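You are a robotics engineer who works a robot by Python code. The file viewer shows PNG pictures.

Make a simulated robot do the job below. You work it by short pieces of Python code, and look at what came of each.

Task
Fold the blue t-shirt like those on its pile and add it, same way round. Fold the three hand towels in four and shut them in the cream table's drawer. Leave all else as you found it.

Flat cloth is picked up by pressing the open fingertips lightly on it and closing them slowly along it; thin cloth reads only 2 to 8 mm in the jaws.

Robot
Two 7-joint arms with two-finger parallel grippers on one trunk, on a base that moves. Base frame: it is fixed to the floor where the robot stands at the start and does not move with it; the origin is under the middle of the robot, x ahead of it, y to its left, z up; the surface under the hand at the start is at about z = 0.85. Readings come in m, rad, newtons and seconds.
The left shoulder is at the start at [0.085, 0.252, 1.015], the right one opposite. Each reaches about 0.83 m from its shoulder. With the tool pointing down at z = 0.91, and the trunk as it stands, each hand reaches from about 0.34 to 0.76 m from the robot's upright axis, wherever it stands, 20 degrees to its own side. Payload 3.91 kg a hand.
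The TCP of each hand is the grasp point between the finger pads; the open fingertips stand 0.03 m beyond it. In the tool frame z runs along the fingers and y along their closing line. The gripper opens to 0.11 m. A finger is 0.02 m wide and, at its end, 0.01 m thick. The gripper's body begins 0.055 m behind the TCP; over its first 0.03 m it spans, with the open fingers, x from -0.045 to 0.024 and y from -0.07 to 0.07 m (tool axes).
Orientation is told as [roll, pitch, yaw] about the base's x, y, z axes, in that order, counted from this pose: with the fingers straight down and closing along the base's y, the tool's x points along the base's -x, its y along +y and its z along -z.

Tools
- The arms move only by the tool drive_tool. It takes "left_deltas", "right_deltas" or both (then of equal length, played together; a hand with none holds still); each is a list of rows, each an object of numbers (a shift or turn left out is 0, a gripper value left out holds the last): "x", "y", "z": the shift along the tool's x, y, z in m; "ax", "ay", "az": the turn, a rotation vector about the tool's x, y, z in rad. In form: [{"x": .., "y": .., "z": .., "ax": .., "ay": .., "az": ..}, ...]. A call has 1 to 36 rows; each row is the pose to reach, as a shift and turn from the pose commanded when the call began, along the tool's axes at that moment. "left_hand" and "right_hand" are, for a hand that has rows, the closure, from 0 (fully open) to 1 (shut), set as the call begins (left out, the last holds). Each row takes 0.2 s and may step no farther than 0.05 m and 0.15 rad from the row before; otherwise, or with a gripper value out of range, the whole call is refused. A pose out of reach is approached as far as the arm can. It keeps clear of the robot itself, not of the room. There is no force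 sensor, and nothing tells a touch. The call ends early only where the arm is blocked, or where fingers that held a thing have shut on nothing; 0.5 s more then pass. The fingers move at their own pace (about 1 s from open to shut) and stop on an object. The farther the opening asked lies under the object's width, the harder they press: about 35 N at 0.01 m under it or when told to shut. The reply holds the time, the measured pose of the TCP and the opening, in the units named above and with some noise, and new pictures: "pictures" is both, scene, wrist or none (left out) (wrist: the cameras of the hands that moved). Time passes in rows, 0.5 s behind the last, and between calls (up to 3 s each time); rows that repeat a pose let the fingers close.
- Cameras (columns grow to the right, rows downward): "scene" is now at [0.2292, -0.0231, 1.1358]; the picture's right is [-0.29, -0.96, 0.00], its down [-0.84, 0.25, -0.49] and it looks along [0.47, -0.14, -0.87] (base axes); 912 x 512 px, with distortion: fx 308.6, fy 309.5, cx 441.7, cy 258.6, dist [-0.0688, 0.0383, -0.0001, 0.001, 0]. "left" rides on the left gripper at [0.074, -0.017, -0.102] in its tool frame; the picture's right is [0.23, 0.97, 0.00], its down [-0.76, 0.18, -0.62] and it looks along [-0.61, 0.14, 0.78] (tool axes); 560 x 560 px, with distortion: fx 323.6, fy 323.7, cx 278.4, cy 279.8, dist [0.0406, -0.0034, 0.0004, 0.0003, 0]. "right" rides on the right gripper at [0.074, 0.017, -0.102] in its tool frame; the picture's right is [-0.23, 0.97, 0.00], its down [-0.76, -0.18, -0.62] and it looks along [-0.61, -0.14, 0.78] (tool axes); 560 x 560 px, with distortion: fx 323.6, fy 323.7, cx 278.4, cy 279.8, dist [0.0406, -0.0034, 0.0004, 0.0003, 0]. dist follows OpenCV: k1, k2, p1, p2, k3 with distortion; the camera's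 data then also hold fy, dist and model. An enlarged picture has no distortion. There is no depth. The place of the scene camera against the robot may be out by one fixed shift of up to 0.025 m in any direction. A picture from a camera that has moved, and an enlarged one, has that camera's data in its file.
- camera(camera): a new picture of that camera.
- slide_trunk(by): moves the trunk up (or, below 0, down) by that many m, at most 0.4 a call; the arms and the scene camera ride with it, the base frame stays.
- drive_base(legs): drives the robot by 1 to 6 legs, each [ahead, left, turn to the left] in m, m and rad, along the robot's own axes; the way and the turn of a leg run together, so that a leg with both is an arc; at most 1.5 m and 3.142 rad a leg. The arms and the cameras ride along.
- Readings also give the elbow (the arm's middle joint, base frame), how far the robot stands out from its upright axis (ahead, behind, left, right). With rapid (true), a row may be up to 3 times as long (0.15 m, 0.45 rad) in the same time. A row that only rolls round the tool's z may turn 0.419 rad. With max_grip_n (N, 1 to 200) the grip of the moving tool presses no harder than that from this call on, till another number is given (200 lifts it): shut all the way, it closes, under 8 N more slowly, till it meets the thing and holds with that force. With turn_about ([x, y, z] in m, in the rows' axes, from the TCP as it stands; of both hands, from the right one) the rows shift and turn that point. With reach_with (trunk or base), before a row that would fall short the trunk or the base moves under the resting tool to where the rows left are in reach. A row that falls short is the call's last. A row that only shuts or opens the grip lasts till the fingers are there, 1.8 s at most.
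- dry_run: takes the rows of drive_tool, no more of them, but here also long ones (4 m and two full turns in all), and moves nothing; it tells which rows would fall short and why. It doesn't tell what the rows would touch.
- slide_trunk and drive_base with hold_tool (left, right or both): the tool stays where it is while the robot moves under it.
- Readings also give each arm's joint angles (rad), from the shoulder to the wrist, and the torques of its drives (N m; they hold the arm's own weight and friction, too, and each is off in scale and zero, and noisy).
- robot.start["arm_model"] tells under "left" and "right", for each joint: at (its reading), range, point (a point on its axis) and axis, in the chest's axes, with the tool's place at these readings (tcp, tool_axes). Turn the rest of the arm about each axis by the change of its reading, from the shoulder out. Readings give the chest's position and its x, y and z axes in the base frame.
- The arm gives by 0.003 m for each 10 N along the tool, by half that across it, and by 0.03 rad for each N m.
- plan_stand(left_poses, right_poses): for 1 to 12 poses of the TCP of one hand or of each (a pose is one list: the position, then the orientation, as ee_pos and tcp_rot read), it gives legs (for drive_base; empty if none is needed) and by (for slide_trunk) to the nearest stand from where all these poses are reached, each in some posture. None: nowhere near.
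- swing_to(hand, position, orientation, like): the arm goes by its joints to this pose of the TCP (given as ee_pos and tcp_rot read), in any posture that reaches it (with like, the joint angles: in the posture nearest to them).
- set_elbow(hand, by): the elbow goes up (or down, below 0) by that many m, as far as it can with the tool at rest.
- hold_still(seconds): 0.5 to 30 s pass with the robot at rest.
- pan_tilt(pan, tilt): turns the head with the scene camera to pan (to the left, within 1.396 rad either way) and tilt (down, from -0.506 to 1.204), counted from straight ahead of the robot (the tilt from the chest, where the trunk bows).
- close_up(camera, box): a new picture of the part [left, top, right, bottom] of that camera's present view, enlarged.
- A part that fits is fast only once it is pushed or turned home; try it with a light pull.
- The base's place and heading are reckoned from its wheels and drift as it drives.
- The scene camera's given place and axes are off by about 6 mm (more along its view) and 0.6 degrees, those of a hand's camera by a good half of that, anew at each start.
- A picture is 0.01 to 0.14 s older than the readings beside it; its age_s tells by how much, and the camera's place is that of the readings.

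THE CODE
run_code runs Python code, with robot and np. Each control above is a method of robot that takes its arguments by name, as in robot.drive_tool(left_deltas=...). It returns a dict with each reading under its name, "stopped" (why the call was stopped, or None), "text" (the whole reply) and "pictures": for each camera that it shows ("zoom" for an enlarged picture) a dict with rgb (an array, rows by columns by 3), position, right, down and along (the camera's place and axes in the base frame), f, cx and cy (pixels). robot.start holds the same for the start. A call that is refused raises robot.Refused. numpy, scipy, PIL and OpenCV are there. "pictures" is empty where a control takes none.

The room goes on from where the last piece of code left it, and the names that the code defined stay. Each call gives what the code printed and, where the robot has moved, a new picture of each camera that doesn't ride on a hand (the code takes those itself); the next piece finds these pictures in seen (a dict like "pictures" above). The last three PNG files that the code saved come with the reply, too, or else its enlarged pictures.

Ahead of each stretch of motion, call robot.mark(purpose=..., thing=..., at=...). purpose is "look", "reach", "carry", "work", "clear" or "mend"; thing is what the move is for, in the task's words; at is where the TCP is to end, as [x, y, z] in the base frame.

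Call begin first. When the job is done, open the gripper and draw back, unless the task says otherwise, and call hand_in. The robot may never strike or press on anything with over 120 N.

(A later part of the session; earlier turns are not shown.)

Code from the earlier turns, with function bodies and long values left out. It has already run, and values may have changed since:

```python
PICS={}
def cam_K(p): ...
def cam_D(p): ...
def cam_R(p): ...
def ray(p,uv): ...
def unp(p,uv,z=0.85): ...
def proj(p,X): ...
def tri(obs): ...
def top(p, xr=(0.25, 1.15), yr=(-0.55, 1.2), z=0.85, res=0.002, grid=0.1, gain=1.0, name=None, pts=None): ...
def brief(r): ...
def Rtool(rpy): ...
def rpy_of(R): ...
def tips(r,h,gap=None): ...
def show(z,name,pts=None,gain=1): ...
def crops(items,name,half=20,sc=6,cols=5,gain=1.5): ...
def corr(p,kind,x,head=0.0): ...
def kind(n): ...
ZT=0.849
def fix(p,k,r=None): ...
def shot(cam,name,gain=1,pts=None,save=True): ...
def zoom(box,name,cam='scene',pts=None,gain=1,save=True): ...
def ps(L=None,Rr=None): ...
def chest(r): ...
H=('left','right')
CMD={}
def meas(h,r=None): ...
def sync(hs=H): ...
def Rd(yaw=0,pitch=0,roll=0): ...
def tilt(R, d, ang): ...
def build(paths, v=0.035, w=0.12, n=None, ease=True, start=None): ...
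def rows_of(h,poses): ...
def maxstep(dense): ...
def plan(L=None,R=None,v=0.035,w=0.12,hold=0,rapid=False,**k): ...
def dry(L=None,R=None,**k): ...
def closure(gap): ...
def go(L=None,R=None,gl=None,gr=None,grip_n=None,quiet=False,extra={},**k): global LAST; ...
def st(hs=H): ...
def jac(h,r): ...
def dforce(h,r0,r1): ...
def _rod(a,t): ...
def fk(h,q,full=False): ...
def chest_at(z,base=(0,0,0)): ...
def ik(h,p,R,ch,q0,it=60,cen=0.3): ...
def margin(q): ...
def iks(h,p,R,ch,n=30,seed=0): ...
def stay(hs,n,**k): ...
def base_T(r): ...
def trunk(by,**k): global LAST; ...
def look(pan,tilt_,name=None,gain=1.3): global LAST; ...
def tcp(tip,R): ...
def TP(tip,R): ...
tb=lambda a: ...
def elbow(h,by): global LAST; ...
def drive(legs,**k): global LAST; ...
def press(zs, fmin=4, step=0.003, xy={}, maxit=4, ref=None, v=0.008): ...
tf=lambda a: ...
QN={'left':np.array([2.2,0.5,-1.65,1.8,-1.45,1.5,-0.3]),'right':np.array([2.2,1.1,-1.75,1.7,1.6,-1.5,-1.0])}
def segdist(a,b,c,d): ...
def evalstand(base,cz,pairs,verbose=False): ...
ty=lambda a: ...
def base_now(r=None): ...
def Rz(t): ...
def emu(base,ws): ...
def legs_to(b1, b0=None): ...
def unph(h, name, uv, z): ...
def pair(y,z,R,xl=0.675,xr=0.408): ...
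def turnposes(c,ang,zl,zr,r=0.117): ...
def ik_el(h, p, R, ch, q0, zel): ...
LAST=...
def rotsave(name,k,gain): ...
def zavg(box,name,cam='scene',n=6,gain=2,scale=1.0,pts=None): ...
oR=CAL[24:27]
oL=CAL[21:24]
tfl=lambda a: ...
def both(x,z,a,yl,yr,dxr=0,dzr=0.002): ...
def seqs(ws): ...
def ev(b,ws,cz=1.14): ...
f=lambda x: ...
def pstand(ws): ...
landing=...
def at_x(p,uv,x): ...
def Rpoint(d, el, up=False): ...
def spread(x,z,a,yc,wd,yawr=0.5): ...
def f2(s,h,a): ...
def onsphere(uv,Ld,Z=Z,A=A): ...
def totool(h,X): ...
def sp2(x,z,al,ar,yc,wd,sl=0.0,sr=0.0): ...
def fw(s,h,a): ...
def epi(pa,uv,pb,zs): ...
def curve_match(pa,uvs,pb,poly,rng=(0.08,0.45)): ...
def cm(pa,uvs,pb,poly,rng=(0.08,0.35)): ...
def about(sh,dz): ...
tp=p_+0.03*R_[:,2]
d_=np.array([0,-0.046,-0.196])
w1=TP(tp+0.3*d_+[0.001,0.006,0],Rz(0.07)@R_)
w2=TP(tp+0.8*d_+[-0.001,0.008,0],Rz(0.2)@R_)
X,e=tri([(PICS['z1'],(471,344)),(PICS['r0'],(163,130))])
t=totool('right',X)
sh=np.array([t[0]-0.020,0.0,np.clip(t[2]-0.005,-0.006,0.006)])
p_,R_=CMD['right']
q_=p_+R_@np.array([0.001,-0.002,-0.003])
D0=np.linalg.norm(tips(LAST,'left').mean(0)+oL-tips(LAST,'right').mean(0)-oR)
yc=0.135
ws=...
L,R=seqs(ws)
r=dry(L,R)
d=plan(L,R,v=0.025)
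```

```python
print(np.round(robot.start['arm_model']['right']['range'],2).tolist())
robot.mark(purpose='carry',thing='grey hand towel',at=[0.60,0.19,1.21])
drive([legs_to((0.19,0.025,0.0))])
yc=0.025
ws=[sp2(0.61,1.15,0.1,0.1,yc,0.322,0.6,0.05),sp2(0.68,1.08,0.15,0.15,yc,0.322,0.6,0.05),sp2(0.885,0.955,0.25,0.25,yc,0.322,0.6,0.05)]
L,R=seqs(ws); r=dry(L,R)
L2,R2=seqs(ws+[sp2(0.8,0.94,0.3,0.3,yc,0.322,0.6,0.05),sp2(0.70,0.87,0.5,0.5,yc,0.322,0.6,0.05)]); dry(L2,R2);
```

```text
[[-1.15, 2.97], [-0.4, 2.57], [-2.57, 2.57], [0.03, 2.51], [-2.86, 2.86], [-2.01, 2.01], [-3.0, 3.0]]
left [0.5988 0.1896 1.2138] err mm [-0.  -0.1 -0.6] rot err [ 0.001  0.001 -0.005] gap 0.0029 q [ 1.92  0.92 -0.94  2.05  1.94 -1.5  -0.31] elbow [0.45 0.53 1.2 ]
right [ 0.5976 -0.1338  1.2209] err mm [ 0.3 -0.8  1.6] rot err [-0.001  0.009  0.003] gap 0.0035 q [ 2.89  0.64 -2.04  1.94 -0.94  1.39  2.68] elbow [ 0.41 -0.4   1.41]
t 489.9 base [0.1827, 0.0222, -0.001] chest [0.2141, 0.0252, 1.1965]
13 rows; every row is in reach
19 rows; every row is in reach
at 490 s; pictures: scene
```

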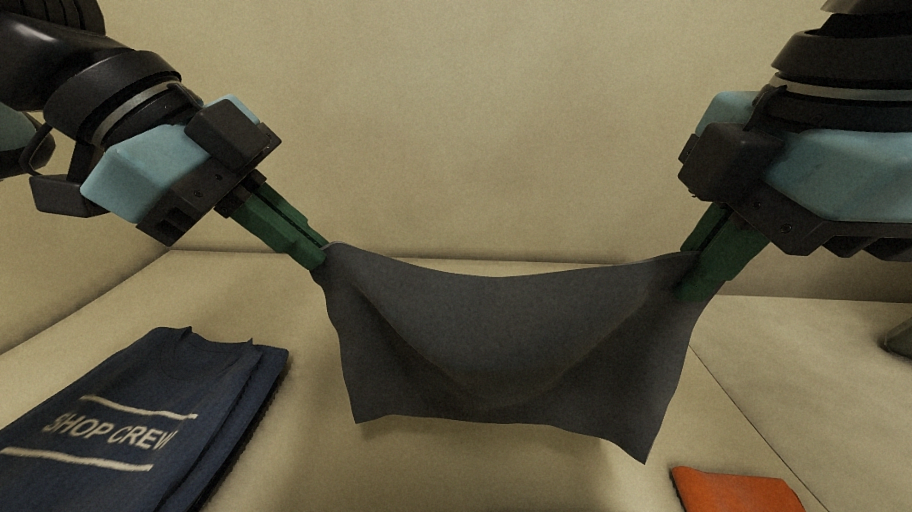

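```python
robot.mark(purpose='work',thing='grey hand towel',at=L[-1][0].round(3).tolist())
go(L,R,v=0.025)
z=zavg([340,250,640,440],'z0',n=2,gain=1.9)
top(z,(0.58,1.0),(-0.26,0.28),z=ZT+0.004,res=0.0007,grid=0.05,name='t0');
```

```text
left [0.8765 0.2013 0.9787] err mm [-1.1 -1.1 -0.3] rot err [-0.002  0.002 -0.006] gap 0.0029 q [ 1.64  0.44 -1.09  0.9   1.61 -1.22 -1.18] elbow [0.53 0.39 1.11]
right [ 0.875  -0.1376  0.9836] err mm [-2.6 -0.1 -0.4] rot err [-0.002  0.009  0.008] gap 0.0035 q [ 2.08  0.25 -2.03  0.88 -1.28  1.12  2.16] elbow [ 0.56 -0.28  1.23]
t 494.7 base [0.1829, 0.0221, -0.001] chest [0.2129, 0.0256, 1.1981]
at 495 s; pictures: scene, z0.png, t0.png
```

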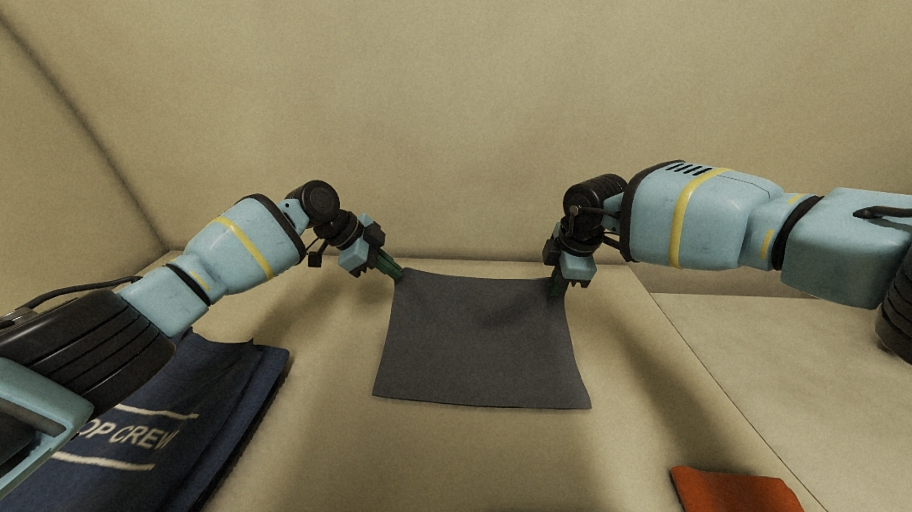

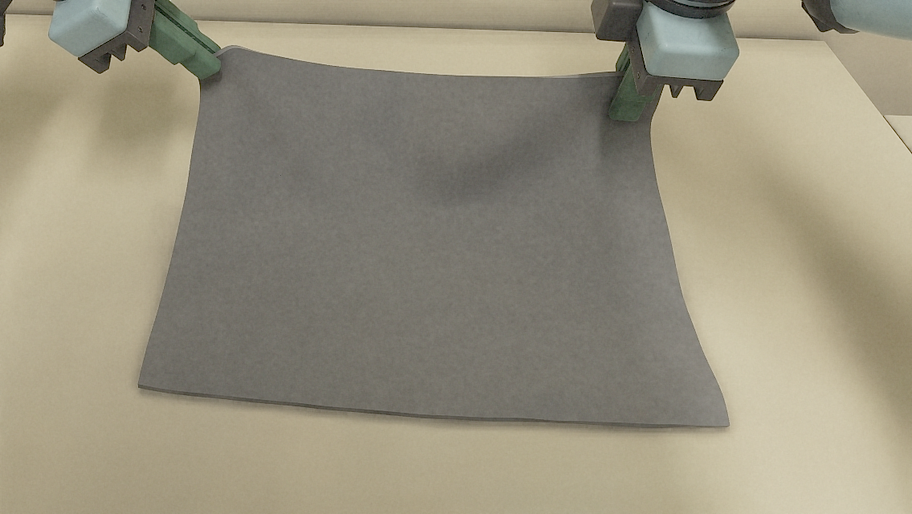

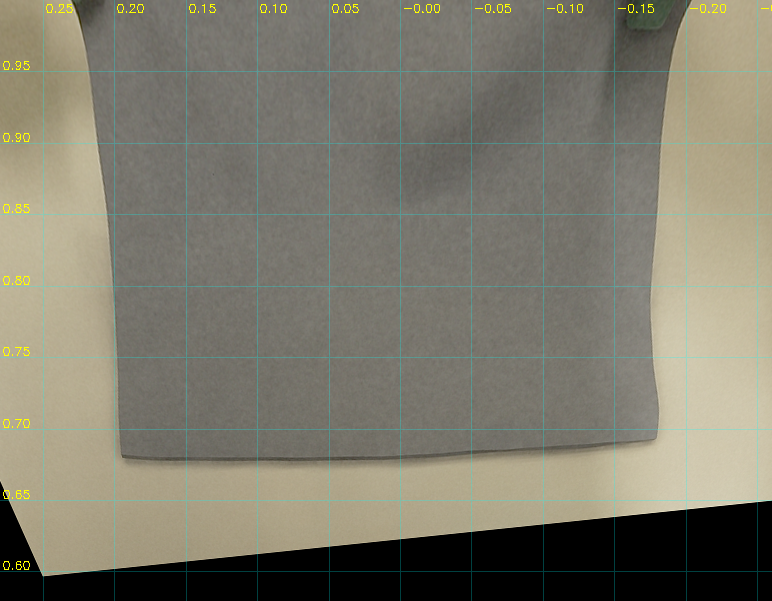

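```python
p=shot('scene','s0',save=False); print('pile',unp(p,[(289,352),(240,440),(190,510)],0.875))
gl_=np.array([0.692,0.180])-oL[:2]; gr_=np.array([0.722,-0.156])-oR[:2]
def fw(s,h,a):
    return TP(np.r_[gl_+[s,0.03*s],ZT+h-oL[2]],Rz(0.03)@tilt(tfl(a),[0,-1],0.55)),TP(np.r_[gr_+[s*0.92,0.03*s],ZT+h-oR[2]],Rz(0.03)@tilt(tf(a),[0,1],0.05))
ws=[fw(0.12,0.105,0.3),fw(0.05,0.07,0.4),fw(0.003,0.021,0.5)]
L,R=seqs(ws); r=dry(L,R)
if 'every row' in r['text']:
    robot.mark(purpose='work',thing='grey hand towel',at=L[-1][0].round(3).tolist())
    go(L,R,v=0.02)
    z=zavg([340,290,640,440],'z0',n=2,gain=1.9)
    shot('right','r0',gain=1.7)
    shot('left','l0',gain=1.7)
```

```text
pile [[0.7344 0.3695 0.875 ]
 [0.5745 0.3618 0.875 ]
 [0.4936 0.3694 0.875 ]]
9 rows; every row is in reach
left [0.6783 0.1952 0.8891] err mm [-0.7 -0.2  0.4] rot err [ 0.004  0.003 -0.006] gap 0.0029 q [ 1.26  0.95 -1.25  2.04  0.85 -0.84 -0.25] elbow [0.41 0.53 1.06]
right [ 0.7093 -0.16    0.9004] err mm [-2.5 -0.6  0.9] rot err [-0.     0.011  0.002] gap 0.0035 q [ 1.9   0.75 -1.91  1.94 -2.23  1.07  2.98] elbow [ 0.49 -0.43  1.17]
t 498.3 base [0.1829, 0.0221, -0.001] chest [0.2135, 0.0256, 1.1962]
at 498 s; pictures: scene, z0.png, r0.png, l0.png
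```

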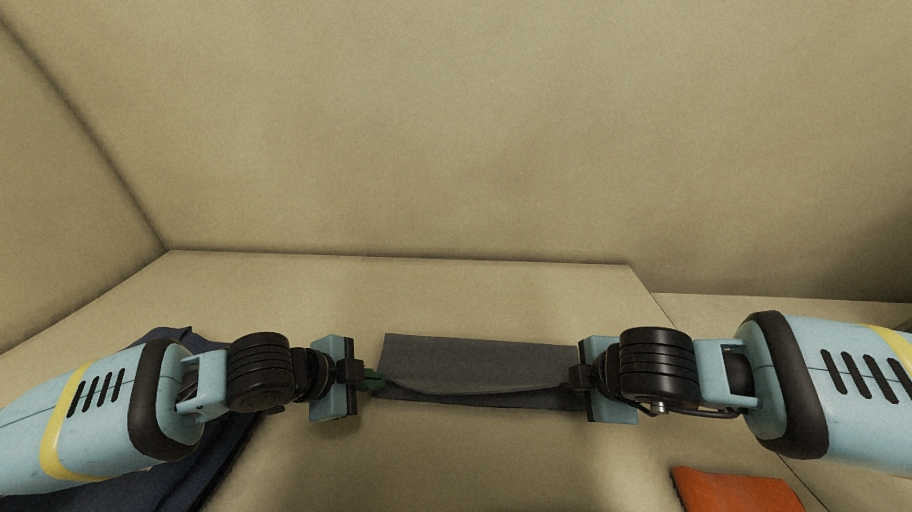

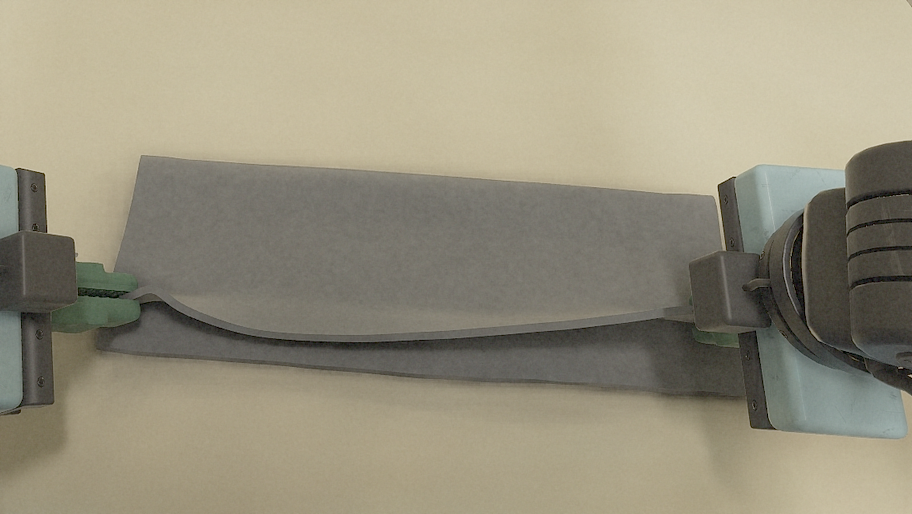

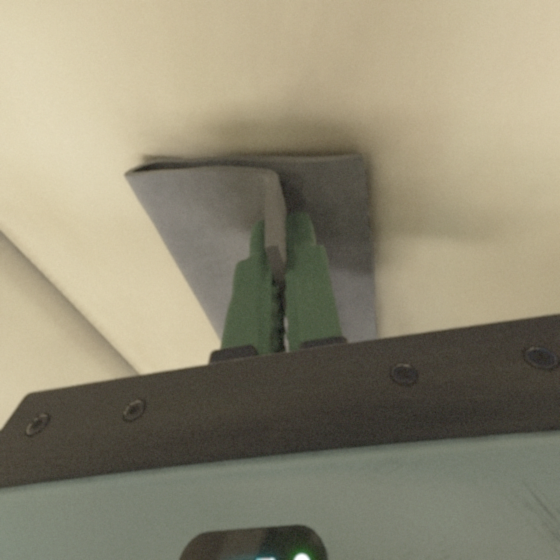

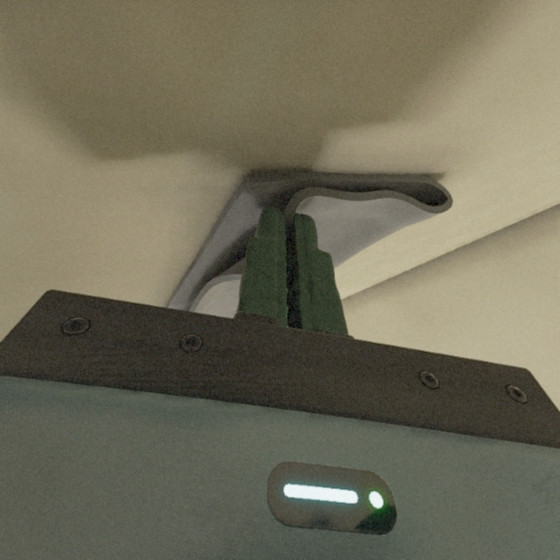

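```python
pl,RL=CMD['left']; pr,RR=CMD['right']; pl=pl+[-0.001,0.008,0]
L=[(pl-0.03*RL[:,2]+[-0.012,0,0.004],None),(np.array([0.68,0.19,0.99]),tilt(Rd(-0.9),[1,-0.5],0.3)),(np.array([0.735,0.05,0.985]),tilt(Rd(0.33),[0,1],0.05))]
R=[(pr-0.035*RR[:,2]+[-0.012,0,0.002],Rz(0.08)@tilt(tf(0.47),[0,1],0.05)),(np.array([0.66,-0.21,1.0]),tilt(Rd(1.85),[1,0],0.35)),(np.array([0.66,-0.24,1.10]),tilt(Rd(2.0),[1,0],0.3))]
r=dry(L,R)
QN['right']=np.array(LAST['right_joint angles']); QN['left']=np.array(LAST['left_joint angles'])
bs=(0.19,-0.01,-0.3); RG=tilt(Rd(0.03),[0,1],0.1)
print(evalstand(bs,1.196,[{'left':TP([0.76,-0.16,0.92],RG)},{'left':TP([0.76,-0.16,0.848],RG)},{'left':TP([0.75,0.16,0.875],tilt(Rd(0.03),[0,-1],0.7))},{'left':TP([0.75,0.1,0.86],Rd(0.0))},{'left':TP([0.47,0.12,0.86],Rd(0.0))}],True)[0])
if 'every row' in r['text']:
    robot.mark(purpose='work',thing='grey hand towel',at=pl.round(3).tolist())
    go([(pl,None)],None,n=2,ease=False,quiet=True)
    robot.mark(purpose='clear',thing='grey hand towel',at=L[-1][0].round(3).tolist())
    stay(H,2,gl=0.028,gr=0.028,grip_n=200,quiet=True)
    go(L,R,v=0.035,w=0.14)
    z=zavg([340,290,640,440],'z0',n=2,gain=1.9)
    shot('left','l0',gain=1.7)
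```

```text
20 rows; every row is in reach
left [ 0.76  -0.163  0.95 ] [ 1.65 -0.04 -1.14  0.88  1.03 -1.8   1.15] el [0.6  0.08 1.11] wrist in chest [0.55 0.   0.15]
left [ 0.76  -0.163  0.878] [ 1.61 -0.06 -1.31  0.78  1.1  -1.62  1.13] el [0.6  0.08 1.09] wrist in chest [0.58 0.   0.08]
left [0.75  0.179 0.898] [ 1.    1.18 -0.82  1.68  1.85 -1.07  0.53] el [0.5  0.47 1.08] wrist in chest [0.44 0.46 0.  ]
left [0.75 0.1  0.89] [ 1.47  0.82 -1.26  1.69  1.26 -1.58  1.12] el [0.59 0.36 1.09] wrist in chest [0.49 0.27 0.06]
left fail [0.47 0.12 0.89] 0.09660549528054119 [ 1.3   1.01 -1.47  2.49  1.03 -1.65  1.9 ]
-1
left [0.7332 0.0491 0.9848] err mm [-1.8 -0.9 -0.2] rot err [ 0.001  0.    -0.004] gap 0.0278 q [ 1.74  0.13 -1.29  1.25  1.27 -1.79  1.39] elbow [0.56 0.29 1.13]
right [ 0.6588 -0.24    1.1019] err mm [-1.2  0.   1.9] rot err [-0.     0.009  0.   ] gap 0.0284 q [ 2.3   1.   -1.71  2.05 -1.57  1.48  2.19] elbow [ 0.43 -0.49  1.26]
t 503.9 base [0.1829, 0.0221, -0.001] chest [0.2135, 0.0257, 1.1962]
at 504 s; pictures: scene, z0.png, l0.png
```

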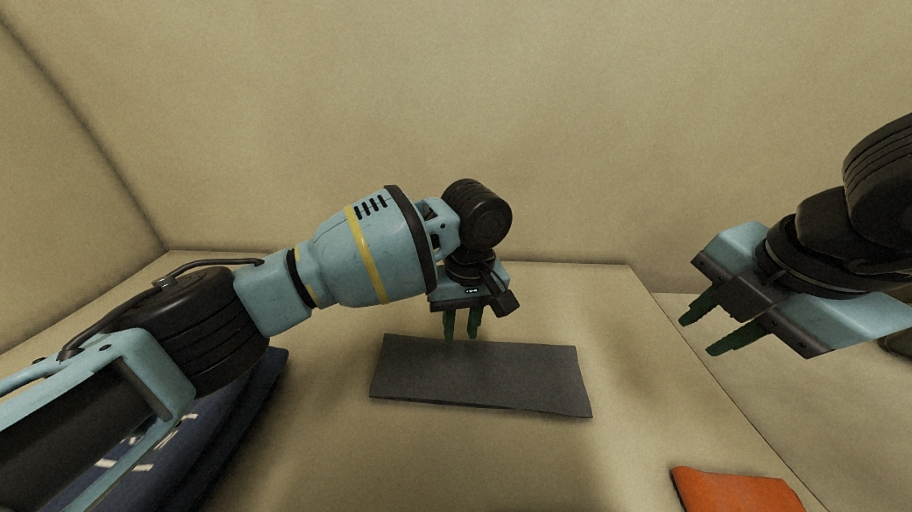

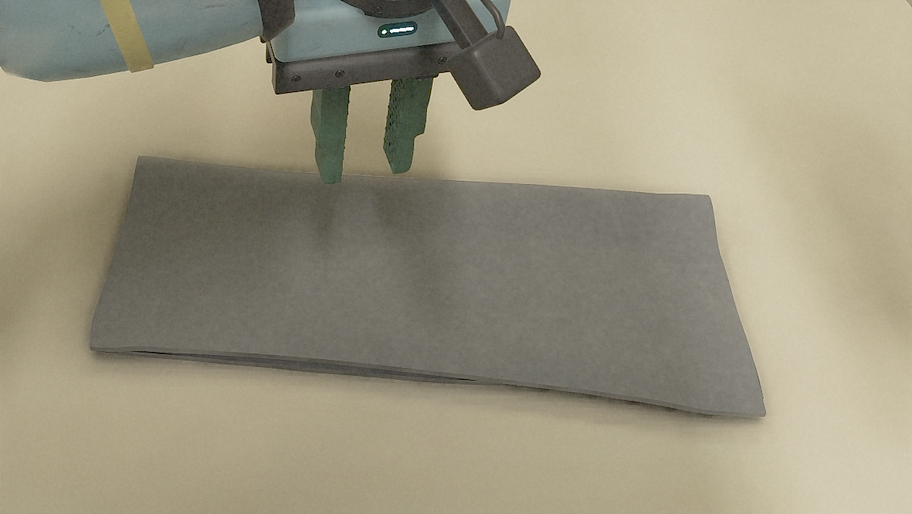

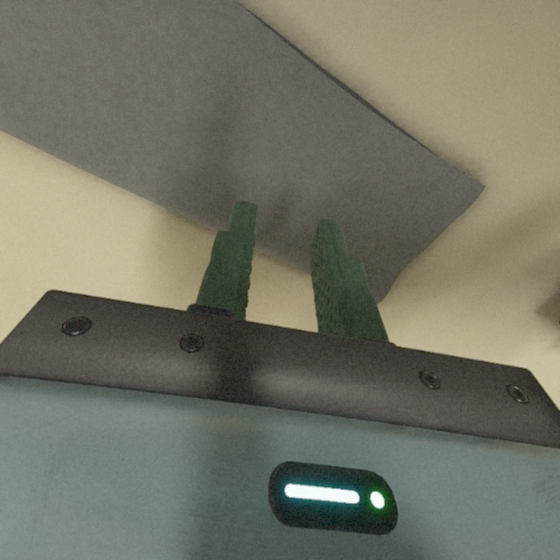

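```python
top(PICS['z0'],(0.62,0.90),(-0.24,0.25),z=ZT+0.007,res=0.0006,grid=0.05,name='t1');
robot.mark(purpose='reach',thing='grey hand towel',at=[0.755,-0.16,0.95])
drive([legs_to((0.19,-0.01,-0.3))])
p=shot('left','l0',gain=1.7,pts=landing('left'))
top(p,(0.62,0.90),(-0.26,0.10),z=ZT+0.005,res=0.0005,grid=0.02,gain=1.7,name='t0',pts=landing('left'));
```

```text
left [ 0.7238 -0.1429  0.9843] err mm [-2.  -0.3 -0.2] rot err [ 0.002 -0.001 -0.006] gap 0.0278 q [ 1.74  0.13 -1.29  1.25  1.27 -1.79  1.39] elbow [0.63 0.14 1.13]
right [ 0.5683 -0.3991  1.1015] err mm [-1.1  0.3  1.9] rot err [ 0.002  0.009 -0.   ] gap 0.0284 q [ 2.3   1.   -1.71  2.05 -1.57  1.48  2.19] elbow [ 0.27 -0.57  1.26]
t 505.6 base [0.1917, -0.006, -0.301] chest [0.2193, -0.0151, 1.1962]
at 506 s; pictures: scene, t1.png, l0.png, t0.png
```

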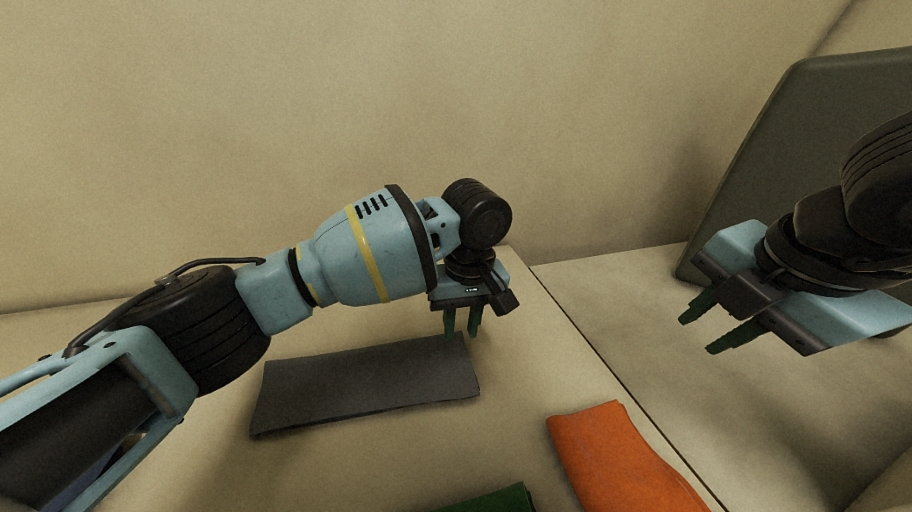

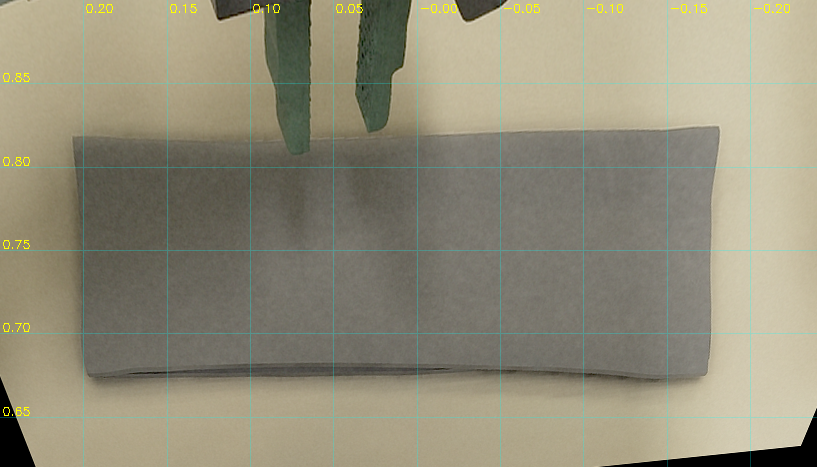

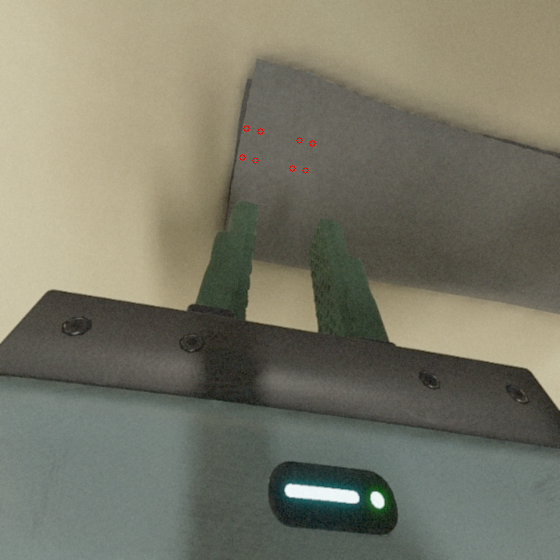

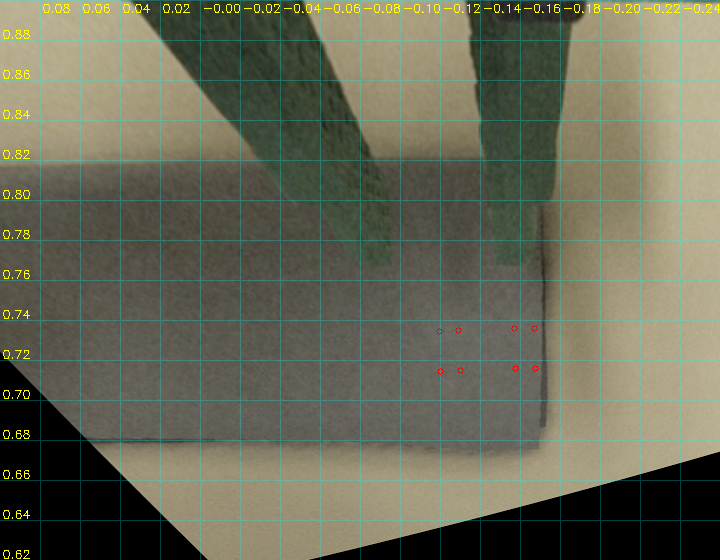

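```python
yaw=0.0; v=np.array([0,1.]); u=np.array([1.,0]); RG=tilt(Rd(yaw),v,0.1)
t0=tcp(np.r_[0.750,-0.1525,0.848],RG); print(t0)
r=dry([(t0+[0,0,0.016],RG),(t0-[0,0,0.005],RG)])
if 'every row' in r['text']:
    robot.mark(purpose='reach',thing='grey hand towel',at=t0.round(3).tolist())
    go([(t0+[0,0,0.016],RG)],None,gl=0.046,v=0.028,quiet=True)
    shot('left','l0',gain=1.7,pts=landing('left'))
    press({'left':t0[2]},fmin=6,step=0.002,maxit=3)
    shot('left','l1',gain=1.7);
```

```text
[ 0.75   -0.1555  0.8779]
6 rows; every row is in reach
{'left': ([-0.7, 1.8, 4.5], 0.8792, np.float64(0.8779))}
{'left': ([0.1, 2.1, 6.7], 0.8788, np.float64(0.8759))}
at 509 s; pictures: scene, l0.png, l1.png
```

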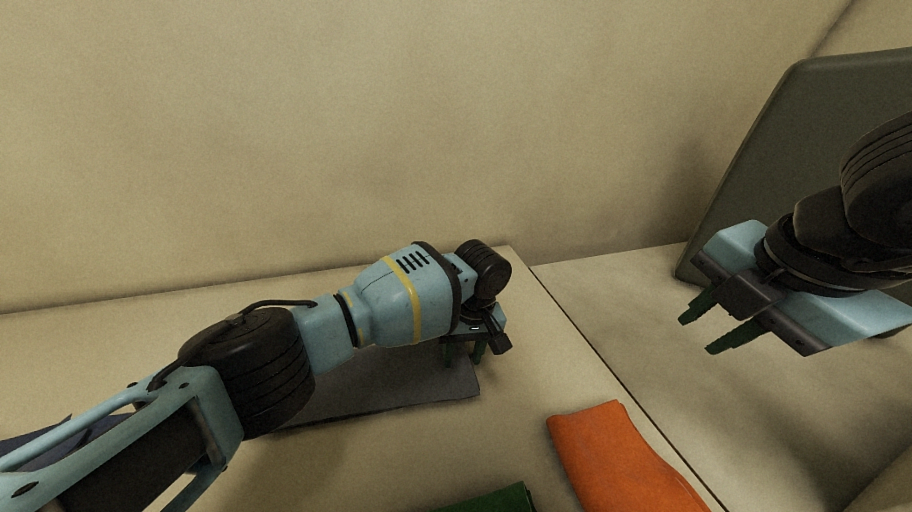

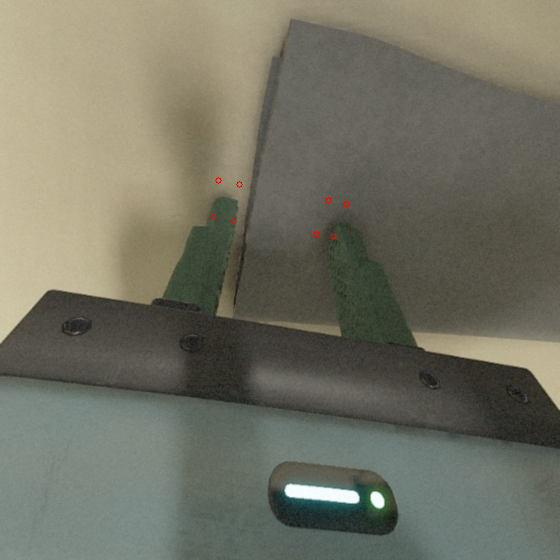

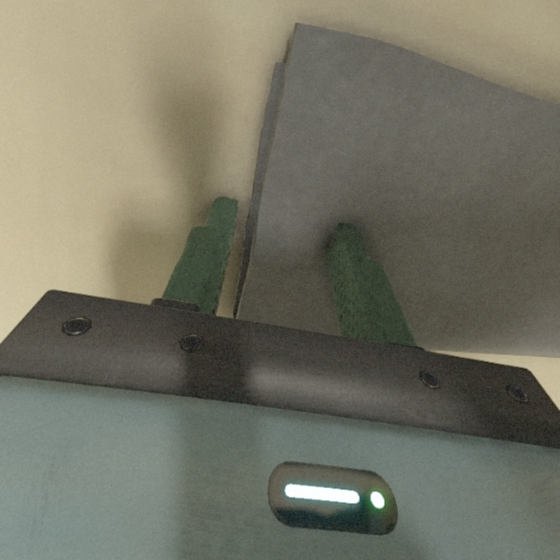

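```python
robot.mark(purpose='work',thing='grey hand towel',at=CMD['left'][0].round(3).tolist())
stay(['left'],5,gl=0.0,grip_n=25)
zoom([170,20,450,300],'l1',cam='left',gain=1.9)
z=zavg([380,320,520,420],'z0',n=2,gain=2.0)
```

```text
left [ 0.7477 -0.1554  0.8799] err mm [-2.3  0.1  4. ] rot err [ 0.004 -0.004 -0.005] gap 0.0136 q [ 1.62 -0.01 -1.37  0.9   1.15 -1.63  1.18] elbow [0.6  0.1  1.09]
t 511.2 base [0.1917, -0.006, -0.301] chest [0.2187, -0.0143, 1.1962]
at 511 s; pictures: scene, l1.png, z0.png
```

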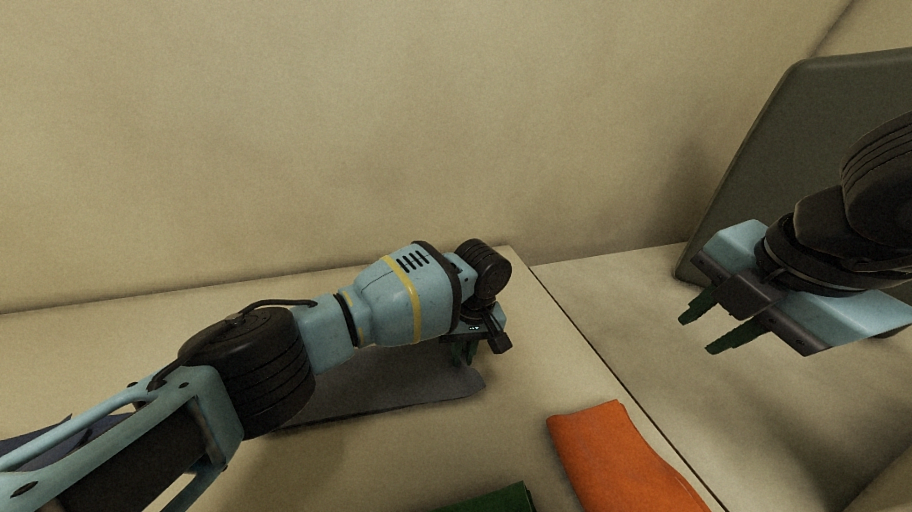

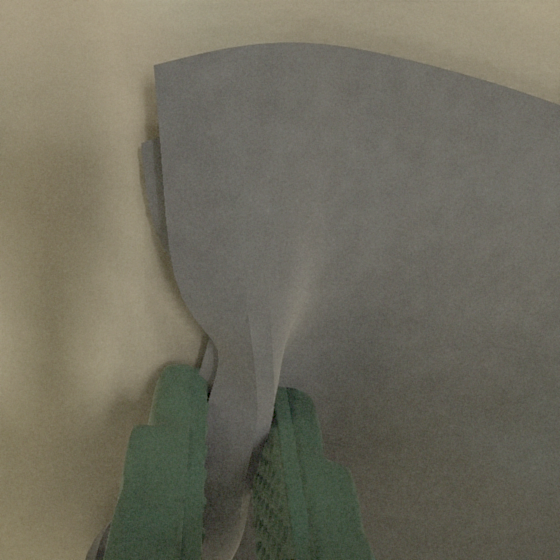

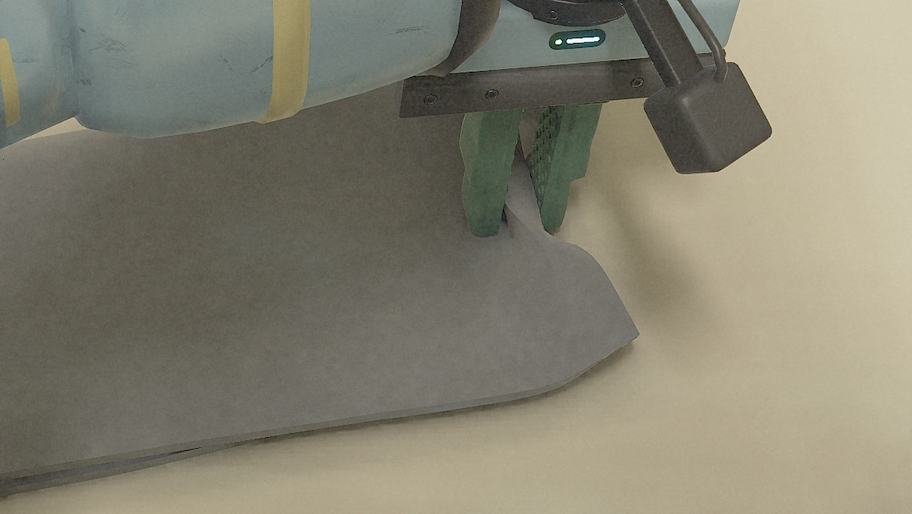

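```python
tip0=CMD['left'][0]+0.03*CMD['left'][1][:,2]; print(tip0)
S=(0.190-oL[1]-0.036)-tip0[1]
def f3(s,h,a): return TP(np.r_[tip0[:2]+s*v-0.012*s*u,0.847+h],tilt(Rd(0),v,a))
L=[f3(0.03,0.07,0.05),f3(S*0.5,0.14,-0.2),f3(S-0.05,0.095,-0.55),f3(S-0.003,0.032,-0.7)]
r=dry(L)
if 'every row' in r['text']:
    robot.mark(purpose='work',thing='grey hand towel',at=L[-1][0].round(3).tolist())
    go(L,None,v=0.024)
    z=zavg([220,330,410,450],'z0',n=2,gain=2.0)
    shot('left','l0',gain=1.8);
```

```text
[ 0.75   -0.1525  0.846 ]
15 rows; every row is in reach
left [0.7468 0.1724 0.902 ] err mm [0.5 0.1 0.1] rot err [-0.001  0.    -0.007] gap 0.013 q [ 1.03  1.18 -0.84  1.71  1.84 -1.06  0.53] elbow [0.5  0.48 1.08]
t 515.8 base [0.1918, -0.006, -0.301] chest [0.2193, -0.0149, 1.196]
at 516 s; pictures: scene, z0.png, l0.png
```

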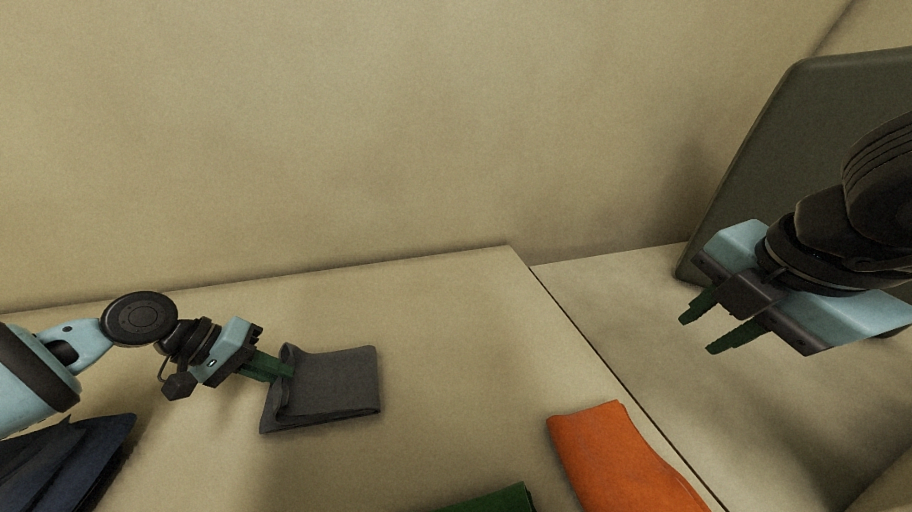

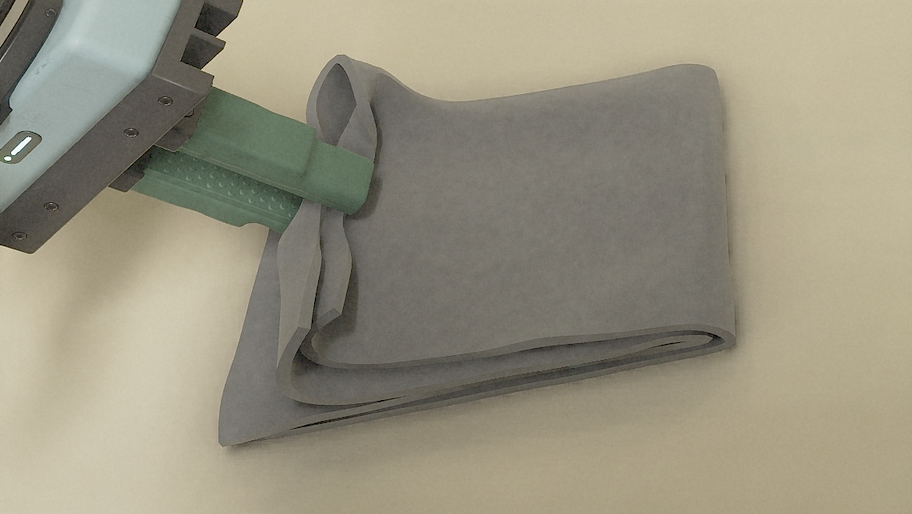

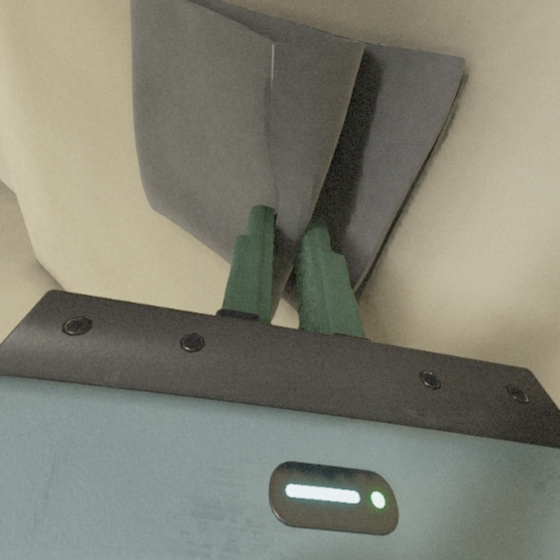

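```python
e=unp(PICS['l0'],[(465,60),(400,210)],ZT+0.007); print(e,unp(PICS['z0'],[(221,444),(734,345)],ZT+0.004), tips(LAST,'left').mean(0)+oL)
pl,RL=CMD['left']
dy=np.clip(e[:,1].mean()-0.036-(tips(LAST,'left').mean(0)+oL)[1],0,0.012); print(dy)
robot.mark(purpose='work',thing='grey hand towel',at=pl.round(3).tolist())
if dy>0.004: pl=pl+[0,dy,0]; go([(pl,None)],None,n=2,ease=False,quiet=True)
L=[(pl+[0,0.03,0.004],None),(pl+[0,0.055,0.03],None),(np.array([0.75,0.15,0.985]),tilt(Rd(0),[0,-1],0.2))]
r=dry(L)
if 'every row' in r['text']:
    robot.mark(purpose='clear',thing='grey hand towel',at=L[-1][0].round(3).tolist())
    stay(['left'],2,gl=0.042,grip_n=200,quiet=True)
    go(L,None,v=0.022)
    z=zavg([220,330,410,450],'z0',n=2,gain=2.0)
    p=shot('left','l0',gain=1.8)
    top(p,(0.62,0.88),(-0.04,0.26),z=ZT+0.012,res=0.0005,grid=0.02,gain=1.8,name='t0');
```

```text
[[0.6713 0.1847 0.856 ]
 [0.7246 0.1882 0.856 ]] [[ 0.6789  0.1852  0.853 ]
 [ 0.6807 -0.0024  0.853 ]] [0.7479 0.151  0.8828]
0.0
9 rows; every row is in reach
left [0.7495 0.1496 0.9852] err mm [-0.5 -0.4  0.2] rot err [ 0.003 -0.001 -0.005] gap 0.042 q [ 1.42  1.   -0.94  1.82  1.45 -1.64  1.01] elbow [0.56 0.42 1.11]
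t 519.4 base [0.1917, -0.006, -0.301] chest [0.2192, -0.0148, 1.196]
at 519 s; pictures: scene, z0.png, l0.png, t0.png
```

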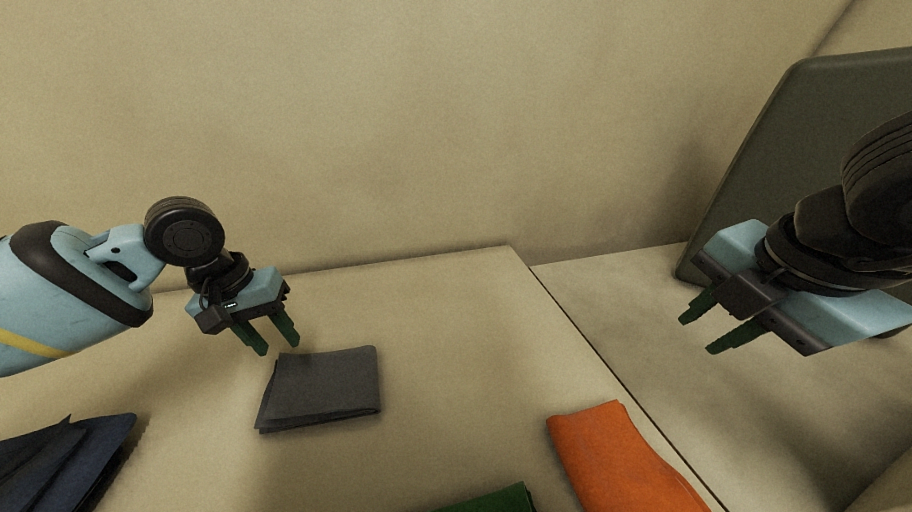

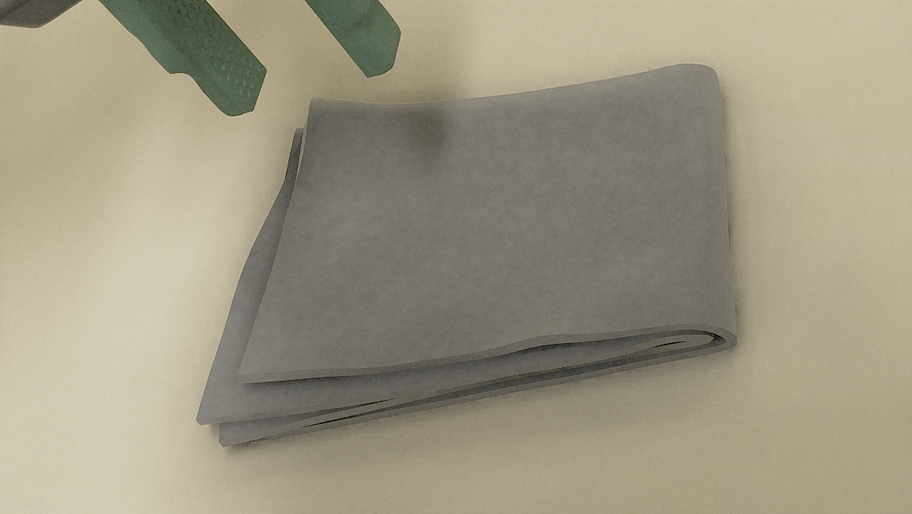

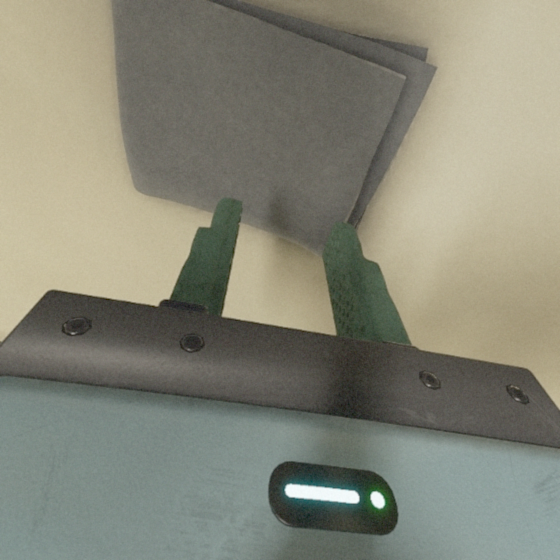

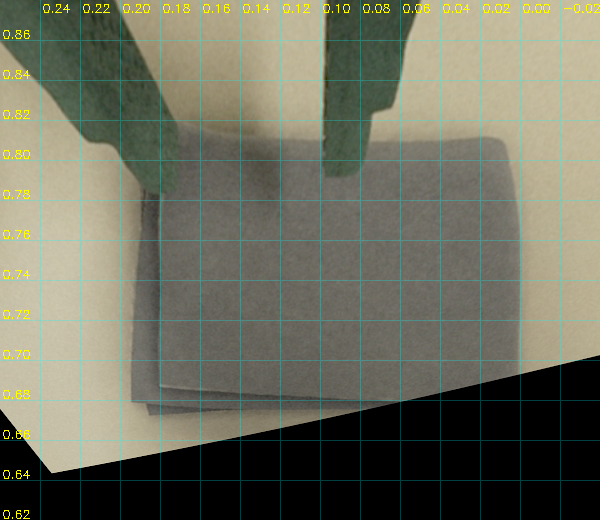

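```python
robot.mark(purpose='reach',thing='grey hand towel',at=[0.76,0.097,0.89])
drive([legs_to((0.14,0.02,0.0))],hold_tool='left')
p=shot('scene','s0',gain=1.6)
top(p,(0.45,0.90),(-0.45,0.40),z=ZT+0.01,res=0.001,grid=0.05,gain=1.7,name='t0');
```

```text
left [0.753  0.1435 0.9844] err mm [ 3.  -6.5 -0.6] rot err [ 0.004  0.004 -0.01 ] gap 0.042 q [ 1.66  0.34 -1.09  1.15  1.32 -1.67  0.72] elbow [0.51 0.35 1.11]
right [ 0.6141 -0.2503  1.1015] err mm [-1.4  0.7  2.1] rot err [-0.001  0.009 -0.   ] gap 0.0284 q [ 2.3   1.   -1.71  2.05 -1.57  1.48  2.19] elbow [ 0.38 -0.5   1.26]
t 522.4 base [0.1389, 0.0166, -0.007] chest [0.1707, 0.0189, 1.1963]
at 522 s; pictures: scene, s0.png, t0.png
```

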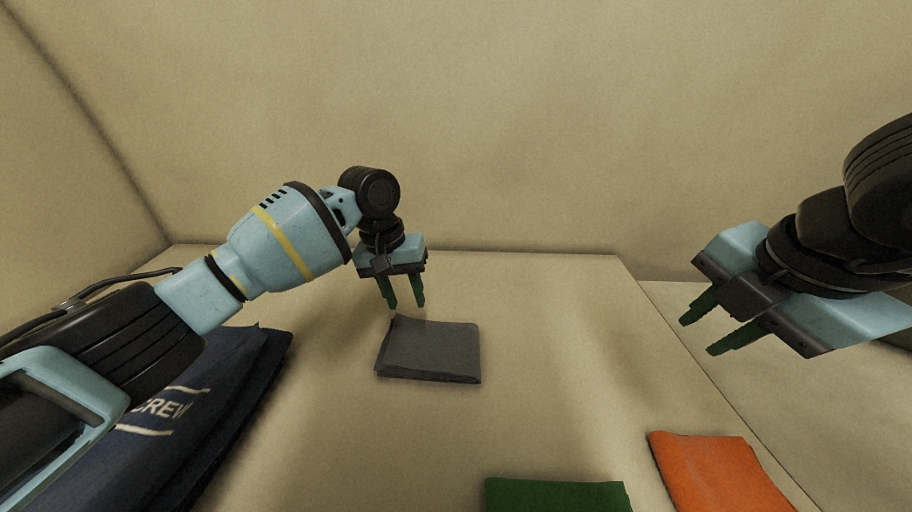

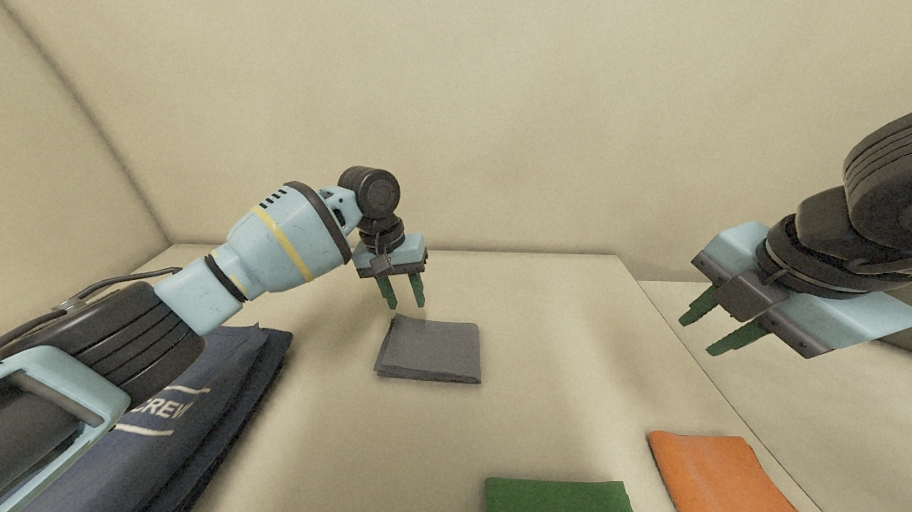

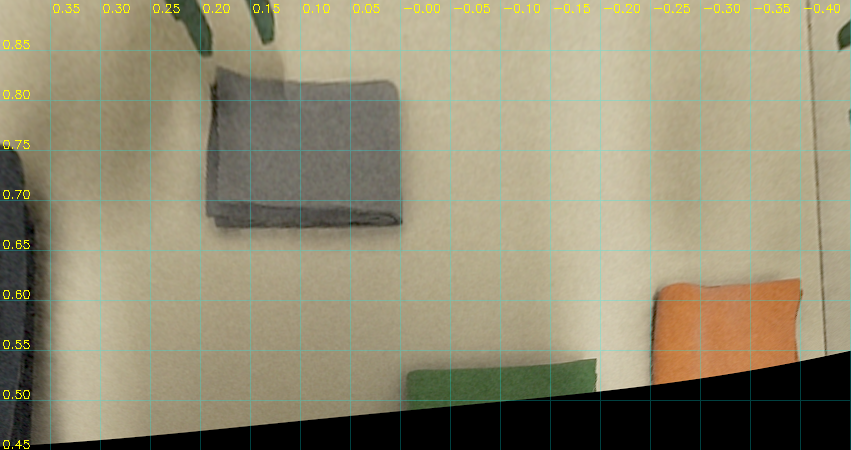

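```python
sync(['left'])
c=np.array([0.757,0.097])-oL[:2]
robot.mark(purpose='reach',thing='grey hand towel',at=[0.756,0.099,0.888])
go([(np.r_[c,0.912],Rd(0.0))],None,gl=0.085,v=0.03,quiet=True)
press({'left':0.888},fmin=5,step=0.002,maxit=4,v=0.012)
robot.mark(purpose='carry',thing='grey hand towel',at=[0.40,0.135,0.887])
b=base_now()
drive([legs_to((b[0]-0.345,b[1]+0.045,b[2]))])
p=shot('scene','s0',gain=1.6)
shot('left','l0',gain=1.7);
```

```text
{'left': ([-1.9, 1.9, 4.9], 0.8903, 0.888)}
{'left': ([-2.0, 1.4, 6.1], 0.8893, 0.886)}
left [0.4172 0.1488 0.8897] err mm [-0.2  0.6  3.3] rot err [ 0.002 -0.002 -0.005] gap 0.0844 q [ 1.6   0.13 -1.24  0.91  1.13 -1.58  0.73] elbow [0.17 0.33 1.09]
right [ 0.2781 -0.2019  1.1021] err mm [-2.6  0.8  2.3] rot err [0.    0.008 0.001] gap 0.0284 q [ 2.3   1.   -1.71  2.05 -1.57  1.48  2.19] elbow [ 0.05 -0.45  1.26]
t 527.9 base [-0.1956, 0.0601, -0.0] chest [-0.1683, 0.0627, 1.1962]
at 528 s; pictures: scene, s0.png, l0.png
```

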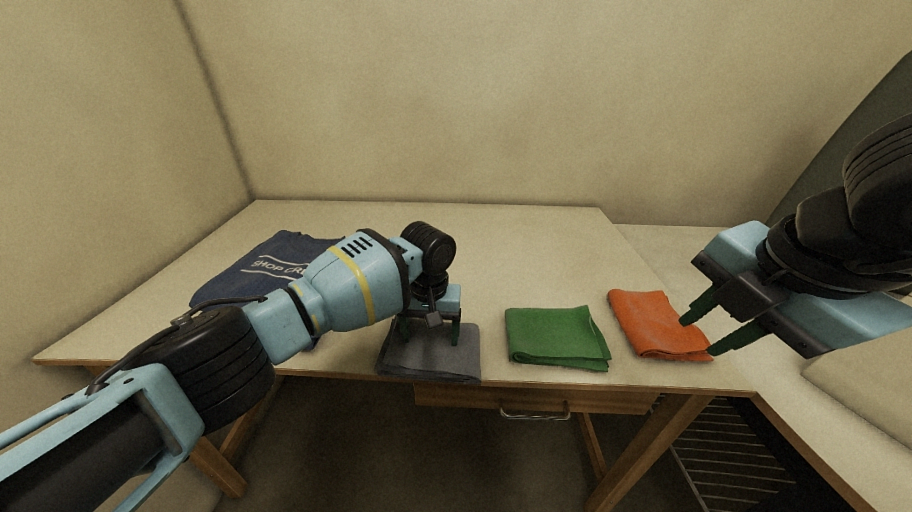

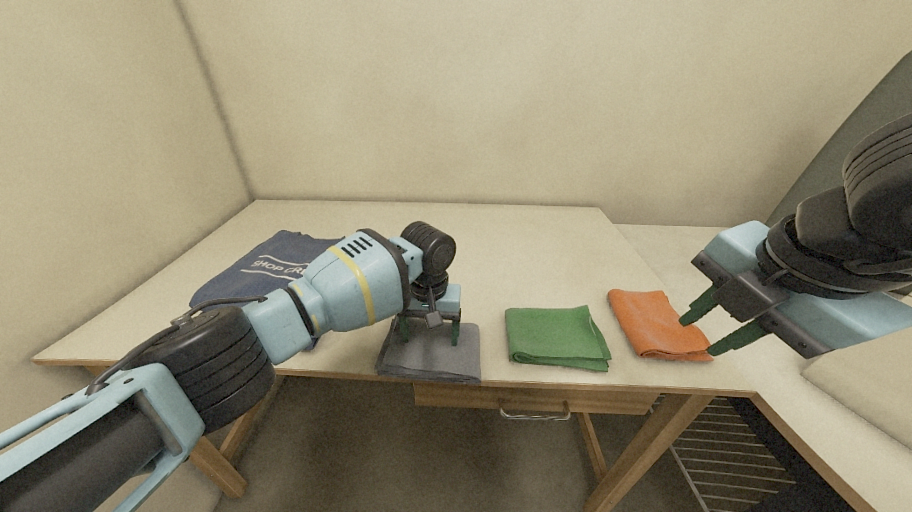

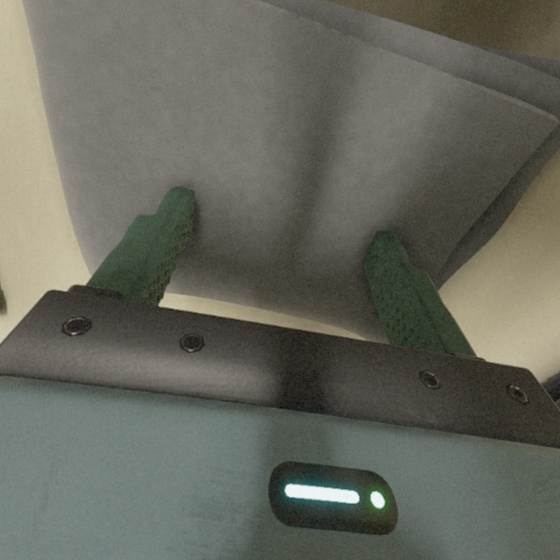

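```python
z=zavg([360,300,720,440],'z0',n=4,gain=1.9)
top(z,(0.28,0.66),(-0.46,0.30),z=ZT,res=0.0008,grid=0.05,name='t0');
z=zavg([480,385,590,435],'z1',n=5,gain=1.9)
```

```text
at 528 s; pictures: z0.png, t0.png, z1.png
```

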